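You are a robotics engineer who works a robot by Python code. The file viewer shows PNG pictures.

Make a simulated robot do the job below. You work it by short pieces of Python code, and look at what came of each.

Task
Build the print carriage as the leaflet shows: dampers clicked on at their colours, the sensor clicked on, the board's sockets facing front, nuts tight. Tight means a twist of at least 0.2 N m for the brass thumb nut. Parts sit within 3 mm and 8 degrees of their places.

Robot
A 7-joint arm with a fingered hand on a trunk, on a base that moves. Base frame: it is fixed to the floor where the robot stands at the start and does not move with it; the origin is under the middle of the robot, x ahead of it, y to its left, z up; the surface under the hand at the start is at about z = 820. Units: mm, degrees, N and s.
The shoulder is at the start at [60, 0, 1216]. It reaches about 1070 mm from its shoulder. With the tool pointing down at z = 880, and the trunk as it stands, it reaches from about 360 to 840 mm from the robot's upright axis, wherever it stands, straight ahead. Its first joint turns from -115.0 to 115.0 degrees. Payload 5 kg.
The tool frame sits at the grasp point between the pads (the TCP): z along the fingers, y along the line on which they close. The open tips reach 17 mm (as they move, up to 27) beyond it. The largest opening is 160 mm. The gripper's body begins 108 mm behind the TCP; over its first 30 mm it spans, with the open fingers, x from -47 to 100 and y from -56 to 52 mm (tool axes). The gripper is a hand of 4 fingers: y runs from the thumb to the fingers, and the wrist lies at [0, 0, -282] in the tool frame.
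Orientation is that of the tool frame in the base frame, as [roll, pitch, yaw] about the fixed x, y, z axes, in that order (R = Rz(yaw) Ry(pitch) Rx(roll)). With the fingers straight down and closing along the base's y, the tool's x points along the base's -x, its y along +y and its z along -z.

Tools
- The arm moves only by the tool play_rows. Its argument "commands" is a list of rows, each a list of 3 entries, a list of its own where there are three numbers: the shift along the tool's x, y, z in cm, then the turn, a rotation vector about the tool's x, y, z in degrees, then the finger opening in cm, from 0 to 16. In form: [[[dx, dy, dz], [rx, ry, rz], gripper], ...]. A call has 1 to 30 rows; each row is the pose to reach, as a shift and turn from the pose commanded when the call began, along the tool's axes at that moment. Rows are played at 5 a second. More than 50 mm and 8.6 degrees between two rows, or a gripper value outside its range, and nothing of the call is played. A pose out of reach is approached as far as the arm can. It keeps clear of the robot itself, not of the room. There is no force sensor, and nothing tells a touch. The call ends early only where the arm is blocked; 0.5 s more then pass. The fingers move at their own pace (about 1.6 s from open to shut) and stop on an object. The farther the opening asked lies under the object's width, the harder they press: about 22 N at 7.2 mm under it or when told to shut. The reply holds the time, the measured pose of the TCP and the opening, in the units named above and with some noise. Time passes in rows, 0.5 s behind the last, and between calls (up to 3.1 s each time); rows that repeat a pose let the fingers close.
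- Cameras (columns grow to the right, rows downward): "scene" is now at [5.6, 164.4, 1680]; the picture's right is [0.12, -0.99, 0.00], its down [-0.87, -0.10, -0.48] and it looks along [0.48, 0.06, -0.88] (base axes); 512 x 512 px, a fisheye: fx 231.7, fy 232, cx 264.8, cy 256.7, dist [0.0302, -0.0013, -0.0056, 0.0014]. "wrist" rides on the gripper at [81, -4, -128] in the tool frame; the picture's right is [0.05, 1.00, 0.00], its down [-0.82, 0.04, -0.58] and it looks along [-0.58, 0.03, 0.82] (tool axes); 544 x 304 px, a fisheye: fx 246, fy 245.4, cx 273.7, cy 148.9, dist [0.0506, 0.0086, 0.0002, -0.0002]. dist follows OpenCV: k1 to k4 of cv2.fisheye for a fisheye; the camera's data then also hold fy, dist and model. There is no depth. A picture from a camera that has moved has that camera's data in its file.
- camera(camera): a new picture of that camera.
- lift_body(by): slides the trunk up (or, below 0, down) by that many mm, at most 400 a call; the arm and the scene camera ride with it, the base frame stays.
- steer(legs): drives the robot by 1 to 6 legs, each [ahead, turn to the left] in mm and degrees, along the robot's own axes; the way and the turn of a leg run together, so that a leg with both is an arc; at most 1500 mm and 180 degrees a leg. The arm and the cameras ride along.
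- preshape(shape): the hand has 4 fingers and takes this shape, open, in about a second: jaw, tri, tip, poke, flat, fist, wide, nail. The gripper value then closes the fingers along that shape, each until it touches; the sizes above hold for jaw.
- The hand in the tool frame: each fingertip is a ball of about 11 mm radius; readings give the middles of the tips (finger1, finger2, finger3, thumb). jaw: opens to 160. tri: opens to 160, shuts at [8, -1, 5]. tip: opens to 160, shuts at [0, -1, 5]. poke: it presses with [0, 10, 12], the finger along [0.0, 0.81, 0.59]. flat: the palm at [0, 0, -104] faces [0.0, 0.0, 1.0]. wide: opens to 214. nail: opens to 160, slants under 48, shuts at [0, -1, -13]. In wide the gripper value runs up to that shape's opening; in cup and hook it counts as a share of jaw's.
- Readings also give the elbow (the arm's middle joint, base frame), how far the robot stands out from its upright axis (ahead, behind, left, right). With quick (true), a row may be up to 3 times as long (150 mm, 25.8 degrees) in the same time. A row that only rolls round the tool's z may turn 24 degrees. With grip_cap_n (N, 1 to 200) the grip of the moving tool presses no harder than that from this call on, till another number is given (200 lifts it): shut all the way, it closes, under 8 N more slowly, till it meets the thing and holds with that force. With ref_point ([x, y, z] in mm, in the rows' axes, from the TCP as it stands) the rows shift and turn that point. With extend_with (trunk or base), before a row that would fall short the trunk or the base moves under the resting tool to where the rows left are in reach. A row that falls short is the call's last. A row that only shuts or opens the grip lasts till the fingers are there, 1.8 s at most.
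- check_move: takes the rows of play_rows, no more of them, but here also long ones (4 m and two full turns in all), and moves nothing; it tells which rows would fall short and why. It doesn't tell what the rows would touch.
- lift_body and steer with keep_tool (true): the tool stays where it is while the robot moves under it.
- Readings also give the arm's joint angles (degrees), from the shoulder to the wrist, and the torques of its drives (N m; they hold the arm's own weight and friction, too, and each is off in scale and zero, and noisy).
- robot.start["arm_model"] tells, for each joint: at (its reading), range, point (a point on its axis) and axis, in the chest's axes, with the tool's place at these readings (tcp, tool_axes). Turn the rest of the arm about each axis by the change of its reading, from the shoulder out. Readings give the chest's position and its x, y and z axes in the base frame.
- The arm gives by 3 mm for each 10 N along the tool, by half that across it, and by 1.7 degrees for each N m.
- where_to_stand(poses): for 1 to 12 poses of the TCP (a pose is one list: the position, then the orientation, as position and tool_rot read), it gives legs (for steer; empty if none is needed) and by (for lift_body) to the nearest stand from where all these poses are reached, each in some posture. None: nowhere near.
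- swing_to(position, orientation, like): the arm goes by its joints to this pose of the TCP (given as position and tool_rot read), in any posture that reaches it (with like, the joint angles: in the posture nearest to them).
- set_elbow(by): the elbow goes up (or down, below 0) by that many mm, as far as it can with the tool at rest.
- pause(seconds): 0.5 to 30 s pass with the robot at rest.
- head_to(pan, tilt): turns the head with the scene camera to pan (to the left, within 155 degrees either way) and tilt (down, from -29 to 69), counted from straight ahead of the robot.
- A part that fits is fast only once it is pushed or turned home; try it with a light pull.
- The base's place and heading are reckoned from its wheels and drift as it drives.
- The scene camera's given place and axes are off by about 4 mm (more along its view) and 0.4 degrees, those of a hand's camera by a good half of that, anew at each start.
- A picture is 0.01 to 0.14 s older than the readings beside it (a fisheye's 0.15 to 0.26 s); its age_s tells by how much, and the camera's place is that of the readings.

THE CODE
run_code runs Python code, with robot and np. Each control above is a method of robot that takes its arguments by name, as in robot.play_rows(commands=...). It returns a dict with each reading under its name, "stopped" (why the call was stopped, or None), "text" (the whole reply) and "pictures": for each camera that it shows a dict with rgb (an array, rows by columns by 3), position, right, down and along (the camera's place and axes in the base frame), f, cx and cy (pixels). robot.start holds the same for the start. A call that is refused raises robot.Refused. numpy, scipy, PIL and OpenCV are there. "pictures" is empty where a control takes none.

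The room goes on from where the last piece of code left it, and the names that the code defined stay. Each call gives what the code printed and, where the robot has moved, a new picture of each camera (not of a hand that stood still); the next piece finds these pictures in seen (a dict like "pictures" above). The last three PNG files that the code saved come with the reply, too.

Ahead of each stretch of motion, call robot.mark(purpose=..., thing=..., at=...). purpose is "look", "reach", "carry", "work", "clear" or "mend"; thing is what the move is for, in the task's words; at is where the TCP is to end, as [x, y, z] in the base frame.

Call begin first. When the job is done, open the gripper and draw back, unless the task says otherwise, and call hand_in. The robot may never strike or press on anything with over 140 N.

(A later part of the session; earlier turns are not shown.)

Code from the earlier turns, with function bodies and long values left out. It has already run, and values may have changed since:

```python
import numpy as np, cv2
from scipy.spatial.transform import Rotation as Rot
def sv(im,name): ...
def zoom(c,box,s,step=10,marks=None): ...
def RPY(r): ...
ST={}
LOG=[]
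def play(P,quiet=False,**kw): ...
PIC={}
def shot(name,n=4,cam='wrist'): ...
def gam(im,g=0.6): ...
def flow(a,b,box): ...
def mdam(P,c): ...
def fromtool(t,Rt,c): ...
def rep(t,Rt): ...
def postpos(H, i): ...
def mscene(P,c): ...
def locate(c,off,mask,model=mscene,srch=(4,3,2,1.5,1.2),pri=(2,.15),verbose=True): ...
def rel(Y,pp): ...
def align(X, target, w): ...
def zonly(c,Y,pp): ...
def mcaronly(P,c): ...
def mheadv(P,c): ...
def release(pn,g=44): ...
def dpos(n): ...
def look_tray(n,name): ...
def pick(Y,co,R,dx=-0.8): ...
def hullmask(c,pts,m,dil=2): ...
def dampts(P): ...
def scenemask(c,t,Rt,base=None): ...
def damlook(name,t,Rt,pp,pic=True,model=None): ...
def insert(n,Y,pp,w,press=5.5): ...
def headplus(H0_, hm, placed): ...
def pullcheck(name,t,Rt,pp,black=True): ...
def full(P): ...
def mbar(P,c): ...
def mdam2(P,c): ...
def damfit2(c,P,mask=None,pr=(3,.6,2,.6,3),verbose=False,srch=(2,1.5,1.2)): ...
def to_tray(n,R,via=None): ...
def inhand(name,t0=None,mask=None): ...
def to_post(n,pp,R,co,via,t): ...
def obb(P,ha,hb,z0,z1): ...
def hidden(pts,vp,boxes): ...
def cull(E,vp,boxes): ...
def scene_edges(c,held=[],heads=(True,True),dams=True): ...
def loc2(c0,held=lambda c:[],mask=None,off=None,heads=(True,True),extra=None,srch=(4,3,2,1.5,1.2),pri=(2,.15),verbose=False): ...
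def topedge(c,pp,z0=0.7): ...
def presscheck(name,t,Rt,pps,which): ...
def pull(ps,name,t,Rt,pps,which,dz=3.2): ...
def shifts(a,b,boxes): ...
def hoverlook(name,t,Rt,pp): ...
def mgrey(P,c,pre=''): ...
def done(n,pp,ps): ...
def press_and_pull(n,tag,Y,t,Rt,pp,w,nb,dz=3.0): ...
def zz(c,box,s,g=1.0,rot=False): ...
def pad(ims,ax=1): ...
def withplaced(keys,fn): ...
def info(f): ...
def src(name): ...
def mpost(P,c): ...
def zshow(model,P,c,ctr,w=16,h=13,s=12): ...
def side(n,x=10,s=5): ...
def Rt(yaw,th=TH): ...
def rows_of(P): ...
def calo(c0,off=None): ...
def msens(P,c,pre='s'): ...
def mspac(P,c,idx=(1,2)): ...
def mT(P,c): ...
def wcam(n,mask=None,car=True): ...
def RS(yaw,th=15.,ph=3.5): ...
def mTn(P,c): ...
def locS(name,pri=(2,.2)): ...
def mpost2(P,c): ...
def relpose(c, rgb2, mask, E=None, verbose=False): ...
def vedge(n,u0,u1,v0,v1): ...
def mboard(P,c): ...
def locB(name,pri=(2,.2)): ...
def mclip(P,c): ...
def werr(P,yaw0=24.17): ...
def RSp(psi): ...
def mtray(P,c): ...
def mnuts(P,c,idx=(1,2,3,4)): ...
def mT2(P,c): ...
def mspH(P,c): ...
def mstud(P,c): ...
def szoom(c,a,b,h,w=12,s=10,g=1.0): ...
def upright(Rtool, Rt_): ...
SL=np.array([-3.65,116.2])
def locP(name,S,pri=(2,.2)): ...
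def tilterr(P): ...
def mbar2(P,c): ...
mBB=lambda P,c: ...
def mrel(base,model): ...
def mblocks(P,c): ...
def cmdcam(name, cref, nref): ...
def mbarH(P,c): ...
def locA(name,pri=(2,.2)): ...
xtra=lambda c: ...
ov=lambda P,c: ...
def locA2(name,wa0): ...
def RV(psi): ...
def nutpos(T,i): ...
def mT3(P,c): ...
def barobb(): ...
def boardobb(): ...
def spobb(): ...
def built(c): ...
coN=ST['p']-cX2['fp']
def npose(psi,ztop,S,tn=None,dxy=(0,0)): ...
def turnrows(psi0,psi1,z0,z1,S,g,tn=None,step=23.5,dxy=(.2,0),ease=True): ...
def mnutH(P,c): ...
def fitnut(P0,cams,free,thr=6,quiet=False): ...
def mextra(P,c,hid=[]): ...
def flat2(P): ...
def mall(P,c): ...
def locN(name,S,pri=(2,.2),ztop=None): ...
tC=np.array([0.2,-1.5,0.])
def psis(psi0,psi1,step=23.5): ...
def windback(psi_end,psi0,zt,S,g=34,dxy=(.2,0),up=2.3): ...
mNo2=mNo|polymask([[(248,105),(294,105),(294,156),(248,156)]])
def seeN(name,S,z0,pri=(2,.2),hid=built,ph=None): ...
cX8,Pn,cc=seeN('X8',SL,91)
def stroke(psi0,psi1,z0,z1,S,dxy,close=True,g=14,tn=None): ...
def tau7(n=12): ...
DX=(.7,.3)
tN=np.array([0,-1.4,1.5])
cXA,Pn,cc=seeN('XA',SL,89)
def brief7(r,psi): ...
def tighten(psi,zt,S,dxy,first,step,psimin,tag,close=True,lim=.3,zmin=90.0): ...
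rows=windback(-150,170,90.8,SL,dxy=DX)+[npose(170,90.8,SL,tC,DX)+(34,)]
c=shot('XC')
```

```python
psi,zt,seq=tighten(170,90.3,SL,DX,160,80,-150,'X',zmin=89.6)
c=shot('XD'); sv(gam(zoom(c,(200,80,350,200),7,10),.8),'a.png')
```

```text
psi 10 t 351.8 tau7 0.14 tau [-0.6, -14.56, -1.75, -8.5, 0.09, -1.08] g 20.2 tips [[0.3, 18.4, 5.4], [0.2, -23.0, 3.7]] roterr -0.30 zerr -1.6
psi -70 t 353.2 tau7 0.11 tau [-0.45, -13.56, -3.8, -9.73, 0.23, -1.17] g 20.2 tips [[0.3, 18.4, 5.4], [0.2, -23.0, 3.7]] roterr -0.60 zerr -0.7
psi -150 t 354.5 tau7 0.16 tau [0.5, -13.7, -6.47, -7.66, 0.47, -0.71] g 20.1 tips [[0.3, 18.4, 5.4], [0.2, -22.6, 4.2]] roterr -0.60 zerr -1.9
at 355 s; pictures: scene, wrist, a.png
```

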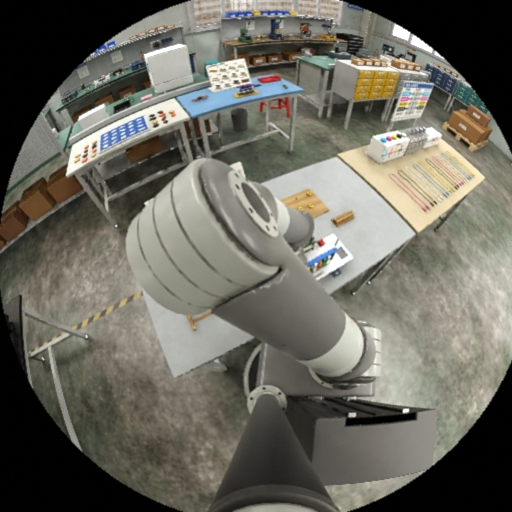

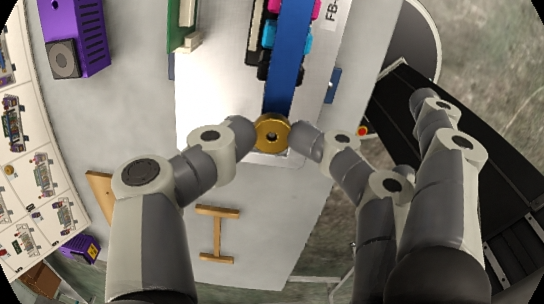

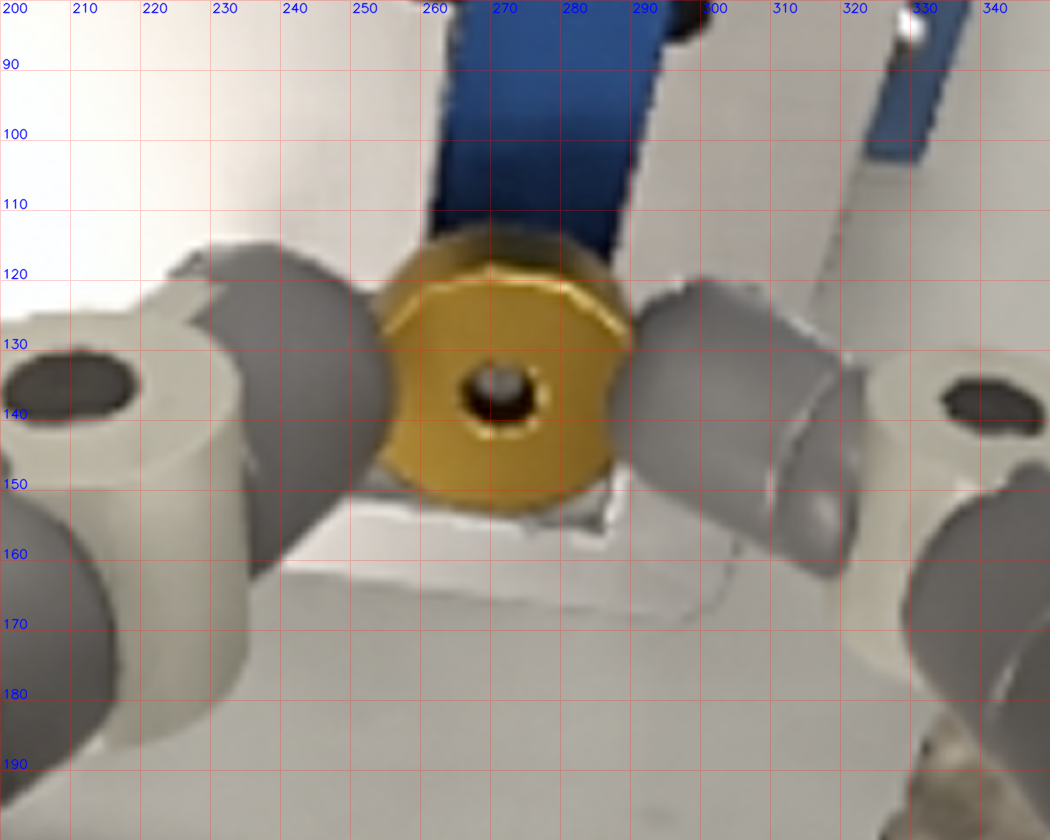

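```python
r=play(windback(-150,170,89.8,SL,dxy=DX,up=3)+[npose(170,89.8,SL,tC,DX)+(34,)],quiet=True); c=shot('XE'); cXE,Pn,cc=seeN('XE',SL,87.5)
psi,zt,seq=tighten(170,89.6,SL,DX,80,60,-150,'X',zmin=89.3)
c=shot('XF'); sv(pad([gam(zoom(PIC[k],(230,100,315,170),8,10),.8) for k in('XE','XF')]),'a.png')
```

```text
XE nut top [ 0.47 -0.05 87.35] ph 13.4 intool [-0.05 -0.56  1.75] tcp z 89.1 cmd-model [0.34 2.76 2.95] n 223
psi 90 t 361.4 tau7 0.13 tau [-2.44, -12.11, 1.08, 2.64, 0.4, 3.82] g 17.1 tips [[0.0, 16.0, 5.1], [0.3, -20.4, 4.0]] roterr -0.20 zerr -0.1
psi 30 t 362.7 tau7 0.20 tau [-7.09, -15.51, 6.58, -4.89, 2.2, 2.1] g 17.6 tips [[0.0, 16.0, 5.1], [-0.2, -21.7, 3.8]] roterr -0.20 zerr -0.4
psi -30 t 363.8 tau7 0.23 tau [-4.25, -17.43, 2.03, -13.57, 2.25, -1.22] g 17.7 tips [[-0.2, 16.1, 5.0], [-0.2, -21.7, 3.8]] roterr -0.10 zerr -0.2
psi -90 t 365.0 tau7 0.21 tau [1.42, -12.35, -6.62, -13.37, 0.69, -3.37] g 18.3 tips [[0.1, 18.8, 6.3], [-0.2, -21.7, 3.8]] roterr 0.00 zerr -0.5
psi -150 t 366.2 tau7 0.13 tau [-0.61, -12.7, -7.02, -4.97, -0.19, -0.73] g 19.2 tips [[0.4, 20.8, 5.7], [-0.2, -21.7, 3.8]] roterr -0.10 zerr -0.8
at 366 s; pictures: scene, wrist, a.png
```

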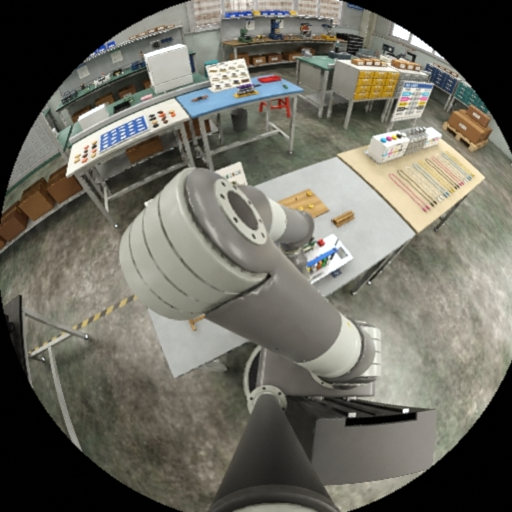

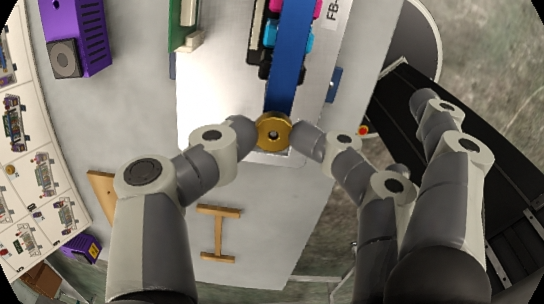

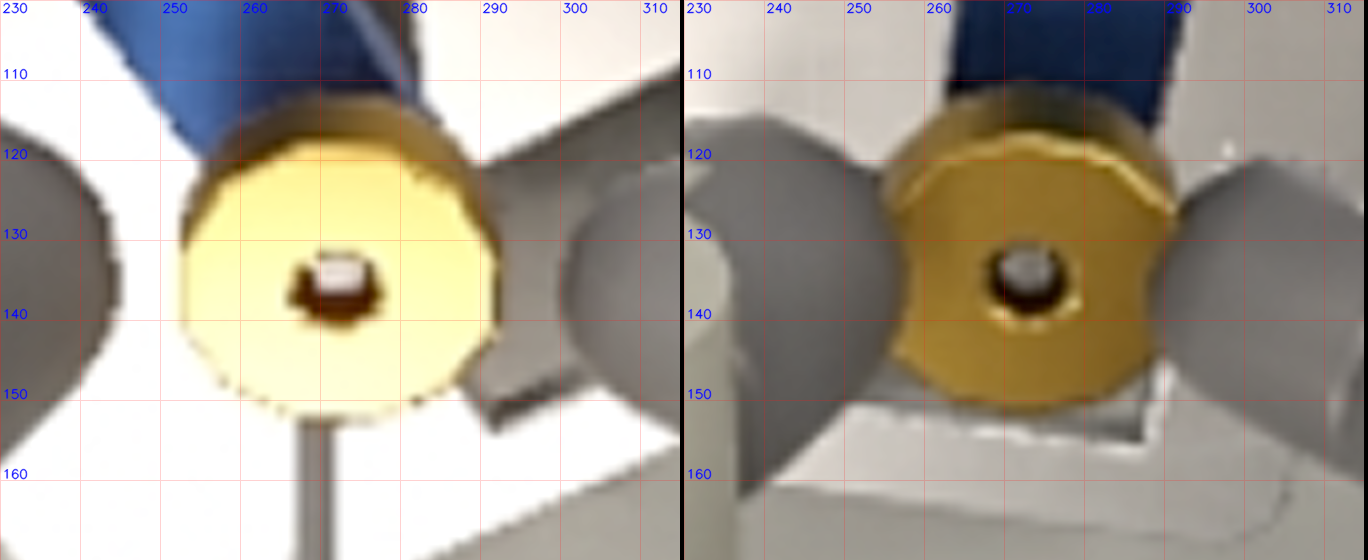

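```python
for (p,R_,g),r in LOG[-9:]:
    e=np.array(r['position'])-p; print(np.round(R_.T@e,1),r['grip_width'])
psi,zt,seq=tighten(-150,89.3,SL,DX,15,15,-195,'X',close=False,zmin=89.2)
c=shot('XG'); sv(pad([gam(zoom(PIC[k],(230,100,315,170),8,10),.8) for k in('XF','XG')]),'a.png')
```

```text
[-0.8  0.4  1.6] 20.2
[-0.3 -0.4  0.7] 20.2
[ 0.3 -1.6  1.9] 20.1
[ 0.4 -0.4  0.6] 34.3
[-9.3 -0.1  0.1] 17.1
[-8.2 -0.8  0.4] 17.6
[-7.2 -0.1  0.2] 17.7
[-5.6 -0.3  0.5] 18.3
[-0.4  0.7  0.8] 19.2
psi -165 t 367.0 tau7 0.39 tau [0.17, -12.28, -6.22, -5.35, 0.2, -0.29] g 19.2 tips [[0.4, 20.8, 5.7], [-0.2, -21.7, 3.8]] roterr 0.50 zerr -0.8
at 367 s; pictures: scene, wrist, a.png
```

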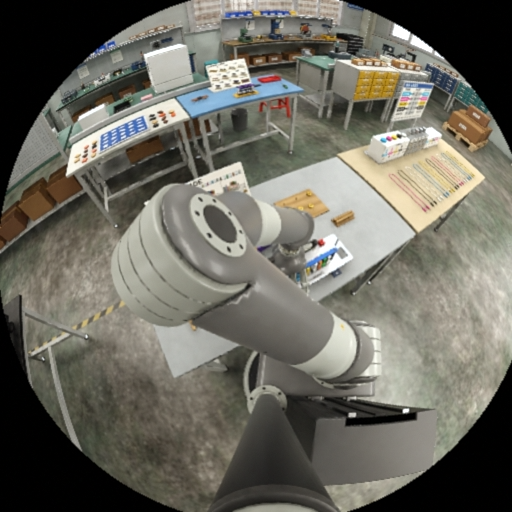

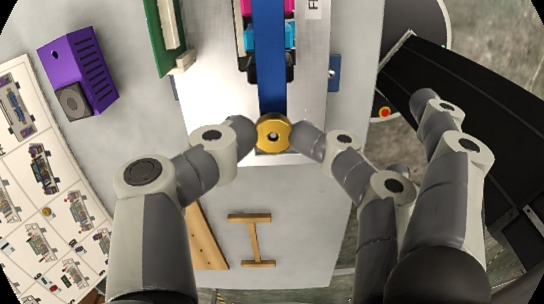

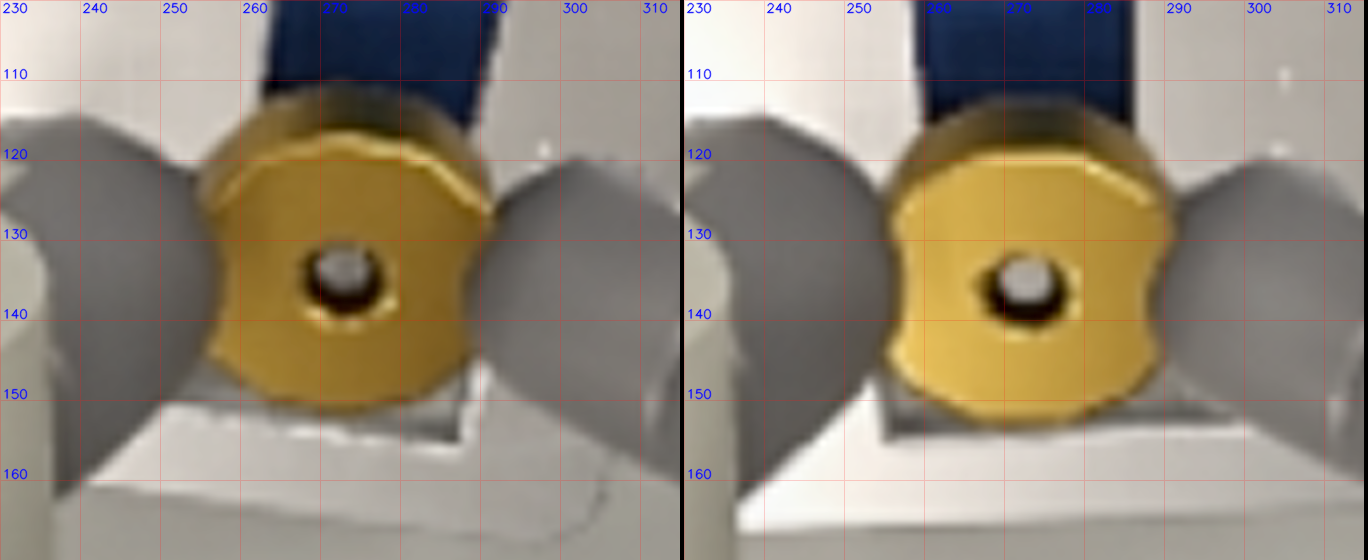

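```python
for n in ['RV','npose','psis','stroke','windback','tighten','brief7','tC','play','mv','grip','rows_of','smooth','check','sync','shot','cal','calo','cmdcam','locN','seeN','nutpos','fitnut','mnutH','mT3','mlamp','loc2','efit','show','fix']:
    try:
        print('#',n); r_=src(n); 
        if r_: print(r_)
    except Exception as e: print(n,'ERR',e)
```

```text
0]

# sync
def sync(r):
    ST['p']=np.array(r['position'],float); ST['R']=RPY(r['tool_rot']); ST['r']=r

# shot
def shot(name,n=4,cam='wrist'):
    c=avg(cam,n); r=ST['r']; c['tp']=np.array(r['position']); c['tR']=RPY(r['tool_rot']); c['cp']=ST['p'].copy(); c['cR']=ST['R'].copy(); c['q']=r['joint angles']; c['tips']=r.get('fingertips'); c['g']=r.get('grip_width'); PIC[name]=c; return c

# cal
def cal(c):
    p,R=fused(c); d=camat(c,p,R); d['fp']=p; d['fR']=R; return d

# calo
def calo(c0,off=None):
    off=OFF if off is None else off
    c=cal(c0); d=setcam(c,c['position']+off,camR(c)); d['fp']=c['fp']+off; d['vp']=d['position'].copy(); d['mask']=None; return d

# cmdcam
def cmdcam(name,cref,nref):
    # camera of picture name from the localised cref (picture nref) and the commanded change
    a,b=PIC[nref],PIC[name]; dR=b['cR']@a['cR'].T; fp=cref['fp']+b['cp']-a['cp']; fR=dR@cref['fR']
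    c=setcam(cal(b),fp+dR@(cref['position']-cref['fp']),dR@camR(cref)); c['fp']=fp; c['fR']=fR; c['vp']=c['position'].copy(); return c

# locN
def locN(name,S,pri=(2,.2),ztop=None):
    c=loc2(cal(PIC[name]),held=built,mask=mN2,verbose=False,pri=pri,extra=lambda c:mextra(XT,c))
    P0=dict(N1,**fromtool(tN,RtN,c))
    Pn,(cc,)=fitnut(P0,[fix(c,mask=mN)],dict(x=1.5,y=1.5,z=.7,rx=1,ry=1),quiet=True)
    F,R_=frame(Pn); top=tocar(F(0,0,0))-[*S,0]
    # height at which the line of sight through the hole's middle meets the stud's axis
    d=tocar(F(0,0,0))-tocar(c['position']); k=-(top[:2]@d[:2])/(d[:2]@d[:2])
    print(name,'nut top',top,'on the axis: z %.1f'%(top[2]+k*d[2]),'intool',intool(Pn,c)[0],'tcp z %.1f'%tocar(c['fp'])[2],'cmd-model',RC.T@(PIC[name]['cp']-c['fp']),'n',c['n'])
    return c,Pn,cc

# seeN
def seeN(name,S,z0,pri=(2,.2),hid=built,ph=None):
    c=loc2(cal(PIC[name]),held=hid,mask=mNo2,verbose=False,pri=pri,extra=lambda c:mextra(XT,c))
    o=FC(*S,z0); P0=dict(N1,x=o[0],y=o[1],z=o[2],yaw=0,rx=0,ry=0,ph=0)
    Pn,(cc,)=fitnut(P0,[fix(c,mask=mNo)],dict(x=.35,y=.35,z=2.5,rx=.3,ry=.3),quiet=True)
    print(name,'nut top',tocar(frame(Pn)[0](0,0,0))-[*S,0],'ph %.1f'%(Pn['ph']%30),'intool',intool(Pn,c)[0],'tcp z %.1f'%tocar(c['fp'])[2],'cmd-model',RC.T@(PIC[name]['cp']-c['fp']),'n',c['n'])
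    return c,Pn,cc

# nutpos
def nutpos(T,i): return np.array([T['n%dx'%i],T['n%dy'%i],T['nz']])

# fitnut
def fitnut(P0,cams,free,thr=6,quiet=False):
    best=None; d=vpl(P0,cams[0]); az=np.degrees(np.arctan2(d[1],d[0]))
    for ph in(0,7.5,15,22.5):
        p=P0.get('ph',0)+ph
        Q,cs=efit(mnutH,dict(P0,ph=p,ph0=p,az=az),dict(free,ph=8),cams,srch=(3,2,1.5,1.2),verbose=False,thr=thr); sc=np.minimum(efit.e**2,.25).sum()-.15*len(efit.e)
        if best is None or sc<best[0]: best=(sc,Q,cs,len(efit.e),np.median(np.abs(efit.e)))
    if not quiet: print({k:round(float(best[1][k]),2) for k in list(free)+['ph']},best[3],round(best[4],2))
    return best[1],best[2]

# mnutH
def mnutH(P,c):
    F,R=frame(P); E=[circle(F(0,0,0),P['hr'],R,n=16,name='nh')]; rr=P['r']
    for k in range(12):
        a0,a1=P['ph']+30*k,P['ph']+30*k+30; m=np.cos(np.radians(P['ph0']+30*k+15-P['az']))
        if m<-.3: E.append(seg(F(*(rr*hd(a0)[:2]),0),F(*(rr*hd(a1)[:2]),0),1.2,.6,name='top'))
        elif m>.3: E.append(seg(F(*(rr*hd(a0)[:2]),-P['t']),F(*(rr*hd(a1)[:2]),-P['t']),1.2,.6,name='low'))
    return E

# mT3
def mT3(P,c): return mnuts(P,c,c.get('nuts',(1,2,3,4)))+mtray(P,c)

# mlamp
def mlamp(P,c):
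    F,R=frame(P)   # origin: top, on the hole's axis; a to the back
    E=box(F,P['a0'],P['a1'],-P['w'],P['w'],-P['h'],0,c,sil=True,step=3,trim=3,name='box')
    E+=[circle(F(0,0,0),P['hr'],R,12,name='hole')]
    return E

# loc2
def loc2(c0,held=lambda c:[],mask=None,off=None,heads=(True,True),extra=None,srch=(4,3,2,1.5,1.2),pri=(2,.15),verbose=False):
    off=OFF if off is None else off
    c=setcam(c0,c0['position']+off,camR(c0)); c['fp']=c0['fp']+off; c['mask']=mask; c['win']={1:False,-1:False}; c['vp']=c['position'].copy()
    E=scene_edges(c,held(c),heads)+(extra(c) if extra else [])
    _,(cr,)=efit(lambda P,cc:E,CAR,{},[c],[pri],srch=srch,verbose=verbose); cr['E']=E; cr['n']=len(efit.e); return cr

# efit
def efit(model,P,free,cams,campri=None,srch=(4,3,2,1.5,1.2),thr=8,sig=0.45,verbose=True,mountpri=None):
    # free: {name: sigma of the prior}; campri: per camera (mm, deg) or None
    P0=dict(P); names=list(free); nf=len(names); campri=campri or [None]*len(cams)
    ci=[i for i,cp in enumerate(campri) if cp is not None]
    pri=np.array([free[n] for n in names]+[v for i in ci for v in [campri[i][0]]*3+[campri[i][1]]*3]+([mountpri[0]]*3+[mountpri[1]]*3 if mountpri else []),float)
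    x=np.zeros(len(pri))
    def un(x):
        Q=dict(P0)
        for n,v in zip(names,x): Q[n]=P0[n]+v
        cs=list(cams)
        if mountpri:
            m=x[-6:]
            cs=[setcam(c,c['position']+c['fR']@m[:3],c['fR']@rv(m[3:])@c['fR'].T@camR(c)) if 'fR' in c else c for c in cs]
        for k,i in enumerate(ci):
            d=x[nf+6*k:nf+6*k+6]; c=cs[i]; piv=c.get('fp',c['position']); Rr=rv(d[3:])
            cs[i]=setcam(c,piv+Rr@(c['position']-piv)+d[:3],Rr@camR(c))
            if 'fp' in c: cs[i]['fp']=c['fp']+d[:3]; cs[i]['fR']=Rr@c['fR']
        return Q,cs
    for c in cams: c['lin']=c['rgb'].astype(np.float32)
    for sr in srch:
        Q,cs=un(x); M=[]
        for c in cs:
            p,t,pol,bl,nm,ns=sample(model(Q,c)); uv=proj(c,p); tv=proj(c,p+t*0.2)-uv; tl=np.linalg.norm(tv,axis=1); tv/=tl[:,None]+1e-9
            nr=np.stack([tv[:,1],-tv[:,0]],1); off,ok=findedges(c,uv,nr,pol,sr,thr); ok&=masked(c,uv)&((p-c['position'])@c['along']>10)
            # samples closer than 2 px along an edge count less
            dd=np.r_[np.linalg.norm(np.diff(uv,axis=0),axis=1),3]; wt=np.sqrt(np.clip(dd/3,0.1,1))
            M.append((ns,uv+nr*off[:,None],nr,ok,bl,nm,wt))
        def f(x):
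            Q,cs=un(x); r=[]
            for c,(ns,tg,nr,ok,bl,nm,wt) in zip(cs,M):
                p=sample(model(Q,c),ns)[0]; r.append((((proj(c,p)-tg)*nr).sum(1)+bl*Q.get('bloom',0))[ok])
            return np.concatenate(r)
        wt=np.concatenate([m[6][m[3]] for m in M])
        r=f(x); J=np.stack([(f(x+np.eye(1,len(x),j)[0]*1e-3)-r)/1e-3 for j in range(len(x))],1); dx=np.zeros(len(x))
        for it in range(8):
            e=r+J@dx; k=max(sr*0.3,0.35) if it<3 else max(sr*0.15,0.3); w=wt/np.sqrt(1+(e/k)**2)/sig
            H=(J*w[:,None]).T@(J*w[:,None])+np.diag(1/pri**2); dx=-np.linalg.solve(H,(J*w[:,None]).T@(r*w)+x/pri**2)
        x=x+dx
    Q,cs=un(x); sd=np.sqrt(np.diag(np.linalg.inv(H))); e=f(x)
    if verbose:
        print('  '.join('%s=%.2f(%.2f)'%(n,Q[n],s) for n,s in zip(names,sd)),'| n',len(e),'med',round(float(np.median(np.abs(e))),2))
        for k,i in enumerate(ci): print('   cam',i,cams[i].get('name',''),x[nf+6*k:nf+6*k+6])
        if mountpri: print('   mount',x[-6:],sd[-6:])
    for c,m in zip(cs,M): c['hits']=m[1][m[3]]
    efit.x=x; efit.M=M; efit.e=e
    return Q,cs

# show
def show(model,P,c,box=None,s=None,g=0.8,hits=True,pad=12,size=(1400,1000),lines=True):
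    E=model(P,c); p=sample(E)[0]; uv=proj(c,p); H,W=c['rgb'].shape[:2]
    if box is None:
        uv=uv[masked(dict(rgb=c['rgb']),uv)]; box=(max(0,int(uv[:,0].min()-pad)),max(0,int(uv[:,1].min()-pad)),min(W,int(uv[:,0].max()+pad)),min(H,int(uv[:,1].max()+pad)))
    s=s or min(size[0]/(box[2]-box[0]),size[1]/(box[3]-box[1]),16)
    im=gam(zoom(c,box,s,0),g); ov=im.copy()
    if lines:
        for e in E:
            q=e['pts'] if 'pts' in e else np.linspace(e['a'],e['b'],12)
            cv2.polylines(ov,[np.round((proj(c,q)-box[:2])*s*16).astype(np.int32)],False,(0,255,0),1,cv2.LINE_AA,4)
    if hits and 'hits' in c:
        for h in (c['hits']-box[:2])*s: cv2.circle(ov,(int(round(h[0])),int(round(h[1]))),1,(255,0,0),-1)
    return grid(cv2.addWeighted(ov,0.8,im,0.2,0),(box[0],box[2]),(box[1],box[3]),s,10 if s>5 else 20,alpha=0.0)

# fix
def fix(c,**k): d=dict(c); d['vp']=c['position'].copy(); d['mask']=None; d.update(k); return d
at 367 s; pictures: none, as the robot has not moved
```

```python
for n in ['RV','RS','npose','psis','stroke','windback','tighten','brief7','tC','play','mv','grip','rows_of','smooth','check']:
    try:
        src(n)
    except Exception as e: print(n,'ERR',e)
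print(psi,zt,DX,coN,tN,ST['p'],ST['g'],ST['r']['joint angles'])
```

```text
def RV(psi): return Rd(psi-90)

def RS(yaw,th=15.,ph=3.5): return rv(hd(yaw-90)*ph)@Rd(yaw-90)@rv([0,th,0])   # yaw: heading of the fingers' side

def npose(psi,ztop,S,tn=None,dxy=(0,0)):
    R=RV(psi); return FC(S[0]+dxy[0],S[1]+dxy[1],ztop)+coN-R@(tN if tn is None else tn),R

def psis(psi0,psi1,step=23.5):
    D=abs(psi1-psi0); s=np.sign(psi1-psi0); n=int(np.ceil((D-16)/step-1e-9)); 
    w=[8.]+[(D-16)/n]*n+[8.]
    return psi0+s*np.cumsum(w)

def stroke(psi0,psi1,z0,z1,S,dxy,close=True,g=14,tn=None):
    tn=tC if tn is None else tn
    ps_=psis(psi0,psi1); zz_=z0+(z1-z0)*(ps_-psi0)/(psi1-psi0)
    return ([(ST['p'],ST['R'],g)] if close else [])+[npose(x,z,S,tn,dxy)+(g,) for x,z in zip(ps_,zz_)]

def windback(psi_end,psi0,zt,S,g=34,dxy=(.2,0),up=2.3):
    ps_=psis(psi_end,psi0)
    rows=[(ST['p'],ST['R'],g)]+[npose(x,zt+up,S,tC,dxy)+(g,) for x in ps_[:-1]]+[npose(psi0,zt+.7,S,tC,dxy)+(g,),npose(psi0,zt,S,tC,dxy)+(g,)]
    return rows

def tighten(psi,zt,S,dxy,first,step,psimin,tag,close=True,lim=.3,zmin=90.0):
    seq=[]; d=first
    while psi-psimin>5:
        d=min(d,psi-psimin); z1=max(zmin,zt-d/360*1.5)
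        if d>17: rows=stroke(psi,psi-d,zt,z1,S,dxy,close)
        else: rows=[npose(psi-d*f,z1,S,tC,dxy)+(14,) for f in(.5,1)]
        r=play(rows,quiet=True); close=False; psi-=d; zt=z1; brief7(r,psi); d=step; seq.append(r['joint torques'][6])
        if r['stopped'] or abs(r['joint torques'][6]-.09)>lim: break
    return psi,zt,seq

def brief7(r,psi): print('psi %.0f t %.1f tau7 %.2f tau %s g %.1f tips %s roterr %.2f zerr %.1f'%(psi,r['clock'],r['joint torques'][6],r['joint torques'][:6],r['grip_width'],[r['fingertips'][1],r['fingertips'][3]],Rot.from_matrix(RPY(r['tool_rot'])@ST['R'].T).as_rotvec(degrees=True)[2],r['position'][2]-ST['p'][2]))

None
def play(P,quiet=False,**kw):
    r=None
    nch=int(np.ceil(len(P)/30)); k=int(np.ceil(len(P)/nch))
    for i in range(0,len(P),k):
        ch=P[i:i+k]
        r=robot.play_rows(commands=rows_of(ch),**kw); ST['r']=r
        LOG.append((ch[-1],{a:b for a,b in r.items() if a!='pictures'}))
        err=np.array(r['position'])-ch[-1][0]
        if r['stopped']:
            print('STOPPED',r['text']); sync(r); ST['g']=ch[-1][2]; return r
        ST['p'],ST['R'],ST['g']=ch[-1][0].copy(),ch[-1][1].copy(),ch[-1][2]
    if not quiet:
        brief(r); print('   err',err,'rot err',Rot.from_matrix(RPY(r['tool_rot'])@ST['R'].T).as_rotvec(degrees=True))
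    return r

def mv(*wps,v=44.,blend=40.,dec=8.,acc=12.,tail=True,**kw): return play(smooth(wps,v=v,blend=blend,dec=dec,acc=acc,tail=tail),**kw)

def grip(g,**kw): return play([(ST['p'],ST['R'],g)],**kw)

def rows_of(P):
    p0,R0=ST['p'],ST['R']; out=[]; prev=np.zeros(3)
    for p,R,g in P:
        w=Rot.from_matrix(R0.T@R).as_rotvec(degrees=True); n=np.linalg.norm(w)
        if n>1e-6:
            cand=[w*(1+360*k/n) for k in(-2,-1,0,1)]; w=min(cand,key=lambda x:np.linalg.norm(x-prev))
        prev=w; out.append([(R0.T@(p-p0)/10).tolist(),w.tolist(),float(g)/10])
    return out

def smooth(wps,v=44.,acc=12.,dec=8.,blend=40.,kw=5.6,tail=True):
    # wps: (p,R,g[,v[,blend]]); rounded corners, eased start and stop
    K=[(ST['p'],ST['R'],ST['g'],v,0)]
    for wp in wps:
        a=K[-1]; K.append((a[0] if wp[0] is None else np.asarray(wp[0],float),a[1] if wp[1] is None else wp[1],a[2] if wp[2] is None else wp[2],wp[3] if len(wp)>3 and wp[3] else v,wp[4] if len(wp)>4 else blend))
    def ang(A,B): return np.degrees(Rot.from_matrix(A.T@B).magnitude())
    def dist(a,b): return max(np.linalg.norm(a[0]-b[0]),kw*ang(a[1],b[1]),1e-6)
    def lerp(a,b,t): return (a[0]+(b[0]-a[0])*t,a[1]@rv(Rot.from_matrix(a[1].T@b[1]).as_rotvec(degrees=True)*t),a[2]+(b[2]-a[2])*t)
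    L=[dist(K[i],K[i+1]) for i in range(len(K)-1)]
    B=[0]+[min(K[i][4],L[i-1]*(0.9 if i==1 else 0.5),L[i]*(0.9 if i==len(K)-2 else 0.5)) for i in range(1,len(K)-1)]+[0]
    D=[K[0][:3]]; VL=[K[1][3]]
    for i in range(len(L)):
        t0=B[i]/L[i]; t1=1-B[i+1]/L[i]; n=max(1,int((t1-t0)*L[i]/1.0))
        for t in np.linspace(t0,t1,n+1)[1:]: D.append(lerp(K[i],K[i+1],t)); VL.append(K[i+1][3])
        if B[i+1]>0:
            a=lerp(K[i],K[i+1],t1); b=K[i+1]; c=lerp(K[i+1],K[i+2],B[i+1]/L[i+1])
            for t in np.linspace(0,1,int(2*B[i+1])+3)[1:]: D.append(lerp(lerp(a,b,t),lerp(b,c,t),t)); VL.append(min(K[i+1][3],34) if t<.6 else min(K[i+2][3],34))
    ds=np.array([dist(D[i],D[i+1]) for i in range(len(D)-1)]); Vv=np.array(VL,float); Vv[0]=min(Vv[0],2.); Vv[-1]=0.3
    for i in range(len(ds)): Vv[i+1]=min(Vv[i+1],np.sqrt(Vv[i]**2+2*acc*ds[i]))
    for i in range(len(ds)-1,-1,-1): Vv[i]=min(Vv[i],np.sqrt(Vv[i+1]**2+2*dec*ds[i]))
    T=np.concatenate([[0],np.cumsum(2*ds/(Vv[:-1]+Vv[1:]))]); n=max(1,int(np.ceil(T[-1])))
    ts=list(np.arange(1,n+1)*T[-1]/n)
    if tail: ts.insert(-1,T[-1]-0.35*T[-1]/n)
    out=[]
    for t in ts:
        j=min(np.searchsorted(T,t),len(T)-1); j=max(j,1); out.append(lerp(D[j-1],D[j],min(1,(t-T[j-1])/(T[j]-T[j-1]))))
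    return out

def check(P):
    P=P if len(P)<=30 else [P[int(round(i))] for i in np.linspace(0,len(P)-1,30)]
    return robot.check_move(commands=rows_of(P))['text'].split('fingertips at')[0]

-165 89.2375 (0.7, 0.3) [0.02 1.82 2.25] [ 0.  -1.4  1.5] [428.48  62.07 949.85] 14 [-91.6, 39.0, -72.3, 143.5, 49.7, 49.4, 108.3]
at 367 s; pictures: none, as the robot has not moved
```

```python
robot.mark(purpose="work",thing="brass thumb nut on the left tall stud",at=[float(x) for x in ST['p']])
c0=shot('NA0')
psi,zt,seq=tighten(-165,89.2,SL,DX,15,15,-180,'X',close=False,lim=1,zmin=89.2)
c1=shot('NA1')
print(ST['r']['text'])
sv(pad([gam(zoom(c0,(200,90,350,230),5,0),.8),gam(zoom(c1,(200,90,350,230),5,0),.8)],1),'a.png') if False else None
src('sv'); src('pad'); src('zoom'); src('zz')
```

```text
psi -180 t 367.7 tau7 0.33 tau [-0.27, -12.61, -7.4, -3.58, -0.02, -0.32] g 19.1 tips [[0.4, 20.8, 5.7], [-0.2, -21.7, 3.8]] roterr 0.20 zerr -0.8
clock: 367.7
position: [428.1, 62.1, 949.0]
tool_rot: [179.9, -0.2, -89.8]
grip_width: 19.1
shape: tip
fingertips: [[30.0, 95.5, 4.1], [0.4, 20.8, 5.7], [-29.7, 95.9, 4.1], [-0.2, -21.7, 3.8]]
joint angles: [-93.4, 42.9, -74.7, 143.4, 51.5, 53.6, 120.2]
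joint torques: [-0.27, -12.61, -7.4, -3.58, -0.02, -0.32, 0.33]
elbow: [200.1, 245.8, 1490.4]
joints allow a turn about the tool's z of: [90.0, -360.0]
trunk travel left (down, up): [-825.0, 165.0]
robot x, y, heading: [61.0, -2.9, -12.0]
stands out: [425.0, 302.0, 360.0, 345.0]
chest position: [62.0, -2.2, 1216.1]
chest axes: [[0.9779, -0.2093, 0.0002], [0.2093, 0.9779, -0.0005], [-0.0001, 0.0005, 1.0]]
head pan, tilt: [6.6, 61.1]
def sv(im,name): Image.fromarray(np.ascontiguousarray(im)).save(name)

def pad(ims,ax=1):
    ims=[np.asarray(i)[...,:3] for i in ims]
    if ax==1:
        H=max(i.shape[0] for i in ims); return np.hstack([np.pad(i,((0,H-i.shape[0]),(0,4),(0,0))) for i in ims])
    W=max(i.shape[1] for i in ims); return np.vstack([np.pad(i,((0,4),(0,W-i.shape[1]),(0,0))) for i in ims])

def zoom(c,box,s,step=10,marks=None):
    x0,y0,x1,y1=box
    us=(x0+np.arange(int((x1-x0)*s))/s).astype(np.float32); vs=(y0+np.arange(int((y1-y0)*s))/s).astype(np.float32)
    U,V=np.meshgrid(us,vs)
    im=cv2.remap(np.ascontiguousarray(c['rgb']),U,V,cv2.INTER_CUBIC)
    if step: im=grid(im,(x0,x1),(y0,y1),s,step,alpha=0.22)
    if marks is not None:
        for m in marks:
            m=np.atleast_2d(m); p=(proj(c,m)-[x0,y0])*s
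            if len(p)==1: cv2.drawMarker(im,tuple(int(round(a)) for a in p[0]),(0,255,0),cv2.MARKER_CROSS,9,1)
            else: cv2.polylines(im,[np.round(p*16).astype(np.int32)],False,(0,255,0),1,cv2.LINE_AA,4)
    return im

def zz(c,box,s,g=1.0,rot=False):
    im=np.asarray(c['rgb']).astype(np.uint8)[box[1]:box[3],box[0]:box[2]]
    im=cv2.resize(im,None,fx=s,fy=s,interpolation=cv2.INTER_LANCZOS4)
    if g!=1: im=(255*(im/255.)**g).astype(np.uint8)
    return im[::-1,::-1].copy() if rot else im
at 368 s; pictures: scene, wrist
```

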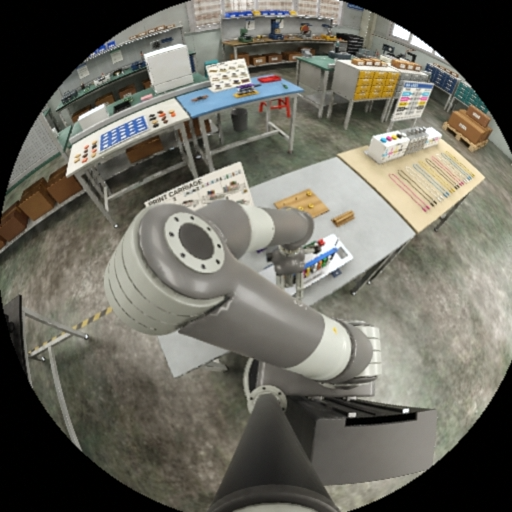

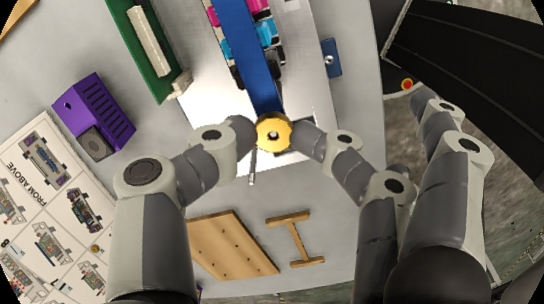

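```python
for (p,R,g),r in LOG[-32:]:
    y=R[:,1]; print('%.1f psi %.0f g %d w %.1f tau7 %.2f q7 %.0f'%(r['clock'],np.degrees(np.arctan2(y[1],y[0])),g,r['grip_width'],r['joint torques'][6],r['joint angles'][6]),r['fingertips'][1],r['fingertips'][3])
sv(pad([gam(zoom(PIC[n],(235,95,315,170),9,0),1.2) for n in('NA0','NA1')],1),'a.png')
```

```text
301.7 psi 24 g 7 w 18.4 tau7 -0.02 q7 -78 [-0.2, 15.3, 3.9] [-0.3, -18.8, 2.8]
303.1 psi 24 g 7 w 18.4 tau7 0.13 q7 -78 [-0.2, 15.3, 3.9] [-0.3, -18.8, 2.8]
305.2 psi 24 g 32 w 31.9 tau7 0.11 q7 -75 [-0.2, 25.8, 6.5] [0.8, -27.4, 3.1]
308.4 psi 50 g 38 w 36.5 tau7 0.11 q7 -74 [-0.6, 28.7, 5.7] [-0.3, -31.0, 4.2]
310.5 psi 50 g 14 w 25.5 tau7 0.11 q7 -73 [0.1, 17.7, 4.0] [0.6, -22.6, 2.3]
315.6 psi 158 g 14 w 25.5 tau7 0.04 q7 -146 [0.1, 17.7, 4.0] [0.6, -22.6, 2.3]
317.3 psi 170 g 14 w 25.5 tau7 0.16 q7 -154 [0.1, 17.7, 4.0] [0.6, -22.6, 2.3]
318.1 psi 170 g 14 w 25.5 tau7 0.18 q7 -153 [0.1, 17.7, 4.0] [0.6, -22.6, 2.3]
318.7 psi 170 g 14 w 25.1 tau7 0.10 q7 -153 [0.1, 17.7, 4.0] [0.6, -22.6, 2.3]
319.4 psi 170 g 14 w 25.1 tau7 0.05 q7 -153 [0.1, 17.7, 4.0] [0.1, -21.0, 3.6]
322.8 psi -143 g 14 w 24.8 tau7 0.05 q7 101 [0.1, 17.7, 4.0] [0.1, -21.0, 3.6]
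327.3 psi 170 g 34 w 34.5 tau7 0.16 q7 -155 [0.1, 27.5, 5.6] [0.2, -29.9, 3.7]
331.5 psi -143 g 14 w 21.3 tau7 0.08 q7 98 [0.0, 19.1, 5.9] [-0.3, -21.8, 3.5]
335.9 psi 170 g 34 w 34.0 tau7 -0.02 q7 -156 [-0.7, 27.1, 6.5] [0.0, -29.4, 3.6]
338.5 psi 40 g 14 w 20.1 tau7 0.08 q7 -44 [0.7, 18.8, 5.6] [0.0, -22.7, 4.5]
339.7 psi 0 g 14 w 20.1 tau7 0.12 q7 -12 [0.7, 18.8, 5.6] [0.0, -22.7, 4.5]
341.0 psi -40 g 14 w 20.1 tau7 0.04 q7 20 [0.7, 18.8, 5.6] [0.0, -22.7, 4.5]
342.1 psi -80 g 14 w 20.0 tau7 0.08 q7 50 [0.7, 18.8, 5.6] [0.0, -22.7, 4.5]
343.2 psi -120 g 14 w 20.0 tau7 0.13 q7 79 [0.0, 19.3, 5.4] [0.0, -22.7, 4.5]
344.2 psi -150 g 14 w 20.1 tau7 0.13 q7 101 [0.0, 19.3, 5.4] [0.3, -21.5, 4.1]
348.8 psi 170 g 34 w 34.1 tau7 0.17 q7 -157 [0.4, 26.9, 5.9] [-0.2, -29.7, 4.0]
351.8 psi 10 g 14 w 20.2 tau7 0.14 q7 -21 [0.3, 18.4, 5.4] [0.2, -23.0, 3.7]
353.2 psi -70 g 14 w 20.2 tau7 0.11 q7 40 [0.3, 18.4, 5.4] [0.2, -23.0, 3.7]
354.5 psi -150 g 14 w 20.1 tau7 0.16 q7 100 [0.3, 18.4, 5.4] [0.2, -22.6, 4.2]
359.1 psi 170 g 34 w 34.3 tau7 0.14 q7 -157 [-0.6, 27.8, 5.9] [0.0, -30.4, 4.0]
361.4 psi 90 g 14 w 17.1 tau7 0.13 q7 -89 [0.0, 16.0, 5.1] [0.3, -20.4, 4.0]
362.7 psi 30 g 14 w 17.6 tau7 0.20 q7 -38 [0.0, 16.0, 5.1] [-0.2, -21.7, 3.8]
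363.8 psi -30 g 14 w 17.7 tau7 0.23 q7 9 [-0.2, 16.1, 5.0] [-0.2, -21.7, 3.8]
365.0 psi -90 g 14 w 18.3 tau7 0.21 q7 54 [0.1, 18.8, 6.3] [-0.2, -21.7, 3.8]
366.2 psi -150 g 14 w 19.2 tau7 0.13 q7 98 [0.4, 20.8, 5.7] [-0.2, -21.7, 3.8]
367.0 psi -165 g 14 w 19.2 tau7 0.39 q7 108 [0.4, 20.8, 5.7] [-0.2, -21.7, 3.8]
367.7 psi -180 g 14 w 19.1 tau7 0.33 q7 120 [0.4, 20.8, 5.7] [-0.2, -21.7, 3.8]
at 368 s; pictures: a.png
```

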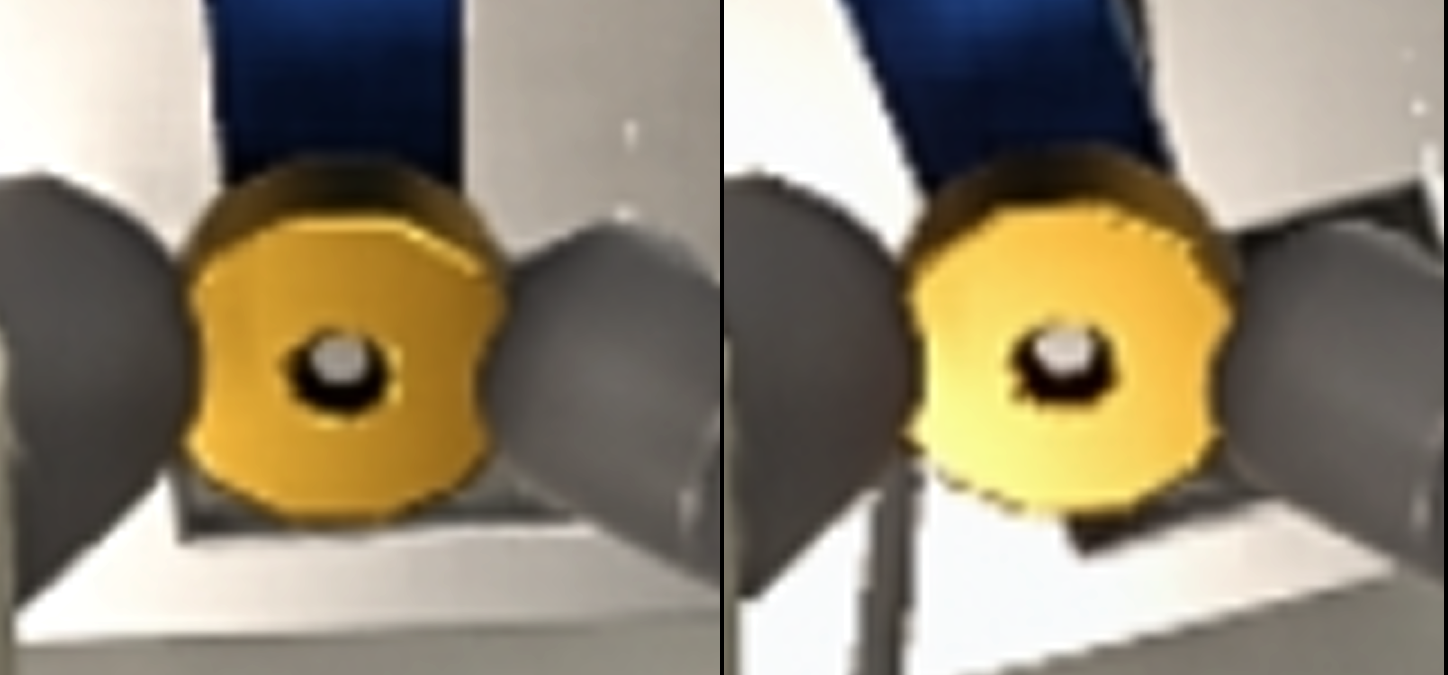

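```python
rows=[npose(-180-x,89.2,SL,tC,DX)+(6,) for x in (1,6,13)]
r=play(rows,quiet=True,grip_cap_n=200); psi=-193; brief7(r,psi)
c2=shot('NA2')
sv(pad([gam(zoom(PIC[n],(235,95,315,170),9,0),1.2) for n in('NA1','NA2')],1),'a.png')
```

```text
psi -193 t 368.6 tau7 0.17 tau [1.3, -11.7, -8.69, -1.24, -1.6, -1.15] g 19.0 tips [[0.3, 19.8, 5.6], [-0.2, -21.7, 3.8]] roterr 0.30 zerr -0.4
at 369 s; pictures: scene, wrist, a.png
```

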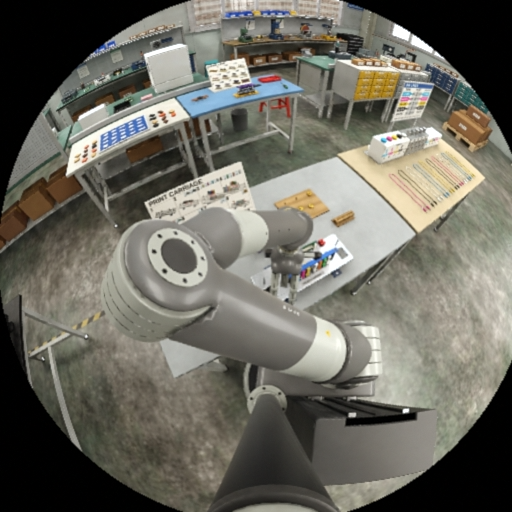

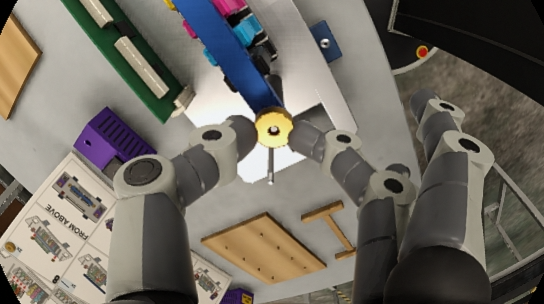

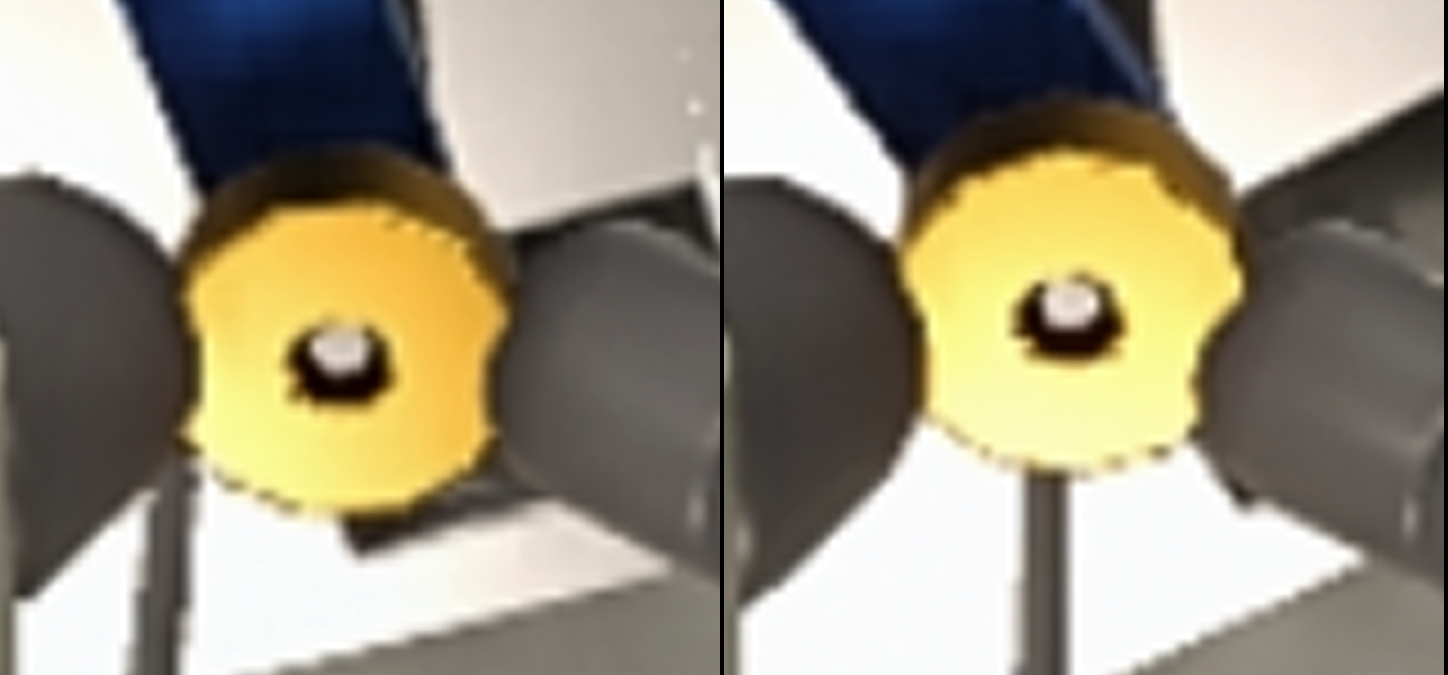

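```python
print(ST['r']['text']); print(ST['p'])
for n in('NA0','NA1','NA2'):
    c=PIC[n]; print(n,'meas-cmd',c['tp']-c['cp'],'in tool',c['cR'].T@(c['tp']-c['cp']),'rot',Rot.from_matrix(c['tR']@c['cR'].T).as_rotvec(degrees=True),c['q'])
    try: res=locN(n,SL,pri=(4,.4))
    except Exception as e: print(e)
src('fused')
```

```text
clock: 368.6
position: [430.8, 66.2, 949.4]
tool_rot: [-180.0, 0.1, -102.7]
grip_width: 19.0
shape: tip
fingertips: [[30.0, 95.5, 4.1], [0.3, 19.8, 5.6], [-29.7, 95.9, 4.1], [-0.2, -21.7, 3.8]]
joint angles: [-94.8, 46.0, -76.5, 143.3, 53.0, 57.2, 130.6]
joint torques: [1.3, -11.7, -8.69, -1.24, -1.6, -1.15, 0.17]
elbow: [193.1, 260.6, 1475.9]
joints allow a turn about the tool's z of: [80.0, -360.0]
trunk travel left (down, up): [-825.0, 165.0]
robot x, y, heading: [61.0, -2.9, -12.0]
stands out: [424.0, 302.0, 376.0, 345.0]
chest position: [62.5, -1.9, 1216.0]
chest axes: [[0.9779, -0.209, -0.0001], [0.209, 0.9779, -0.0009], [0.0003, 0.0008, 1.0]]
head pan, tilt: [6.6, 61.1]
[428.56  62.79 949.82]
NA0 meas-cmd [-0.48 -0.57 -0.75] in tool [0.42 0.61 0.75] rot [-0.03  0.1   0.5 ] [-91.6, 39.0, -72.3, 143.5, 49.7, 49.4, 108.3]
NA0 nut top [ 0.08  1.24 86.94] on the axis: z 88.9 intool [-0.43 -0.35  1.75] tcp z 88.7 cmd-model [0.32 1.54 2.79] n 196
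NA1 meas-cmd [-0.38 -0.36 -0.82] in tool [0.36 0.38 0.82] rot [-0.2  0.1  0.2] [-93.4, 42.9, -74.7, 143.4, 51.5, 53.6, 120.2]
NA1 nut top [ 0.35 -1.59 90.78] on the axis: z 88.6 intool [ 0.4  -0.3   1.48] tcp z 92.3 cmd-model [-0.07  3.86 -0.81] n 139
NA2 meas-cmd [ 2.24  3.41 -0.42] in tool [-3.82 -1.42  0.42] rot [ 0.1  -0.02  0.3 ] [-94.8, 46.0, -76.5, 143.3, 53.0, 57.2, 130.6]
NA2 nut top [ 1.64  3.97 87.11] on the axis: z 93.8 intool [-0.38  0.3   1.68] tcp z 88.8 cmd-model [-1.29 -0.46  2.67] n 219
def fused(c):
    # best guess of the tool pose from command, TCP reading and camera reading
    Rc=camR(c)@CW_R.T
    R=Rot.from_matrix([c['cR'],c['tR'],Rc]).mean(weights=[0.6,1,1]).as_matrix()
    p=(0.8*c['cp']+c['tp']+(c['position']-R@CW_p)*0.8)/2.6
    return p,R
at 369 s; pictures: none, as the robot has not moved
```

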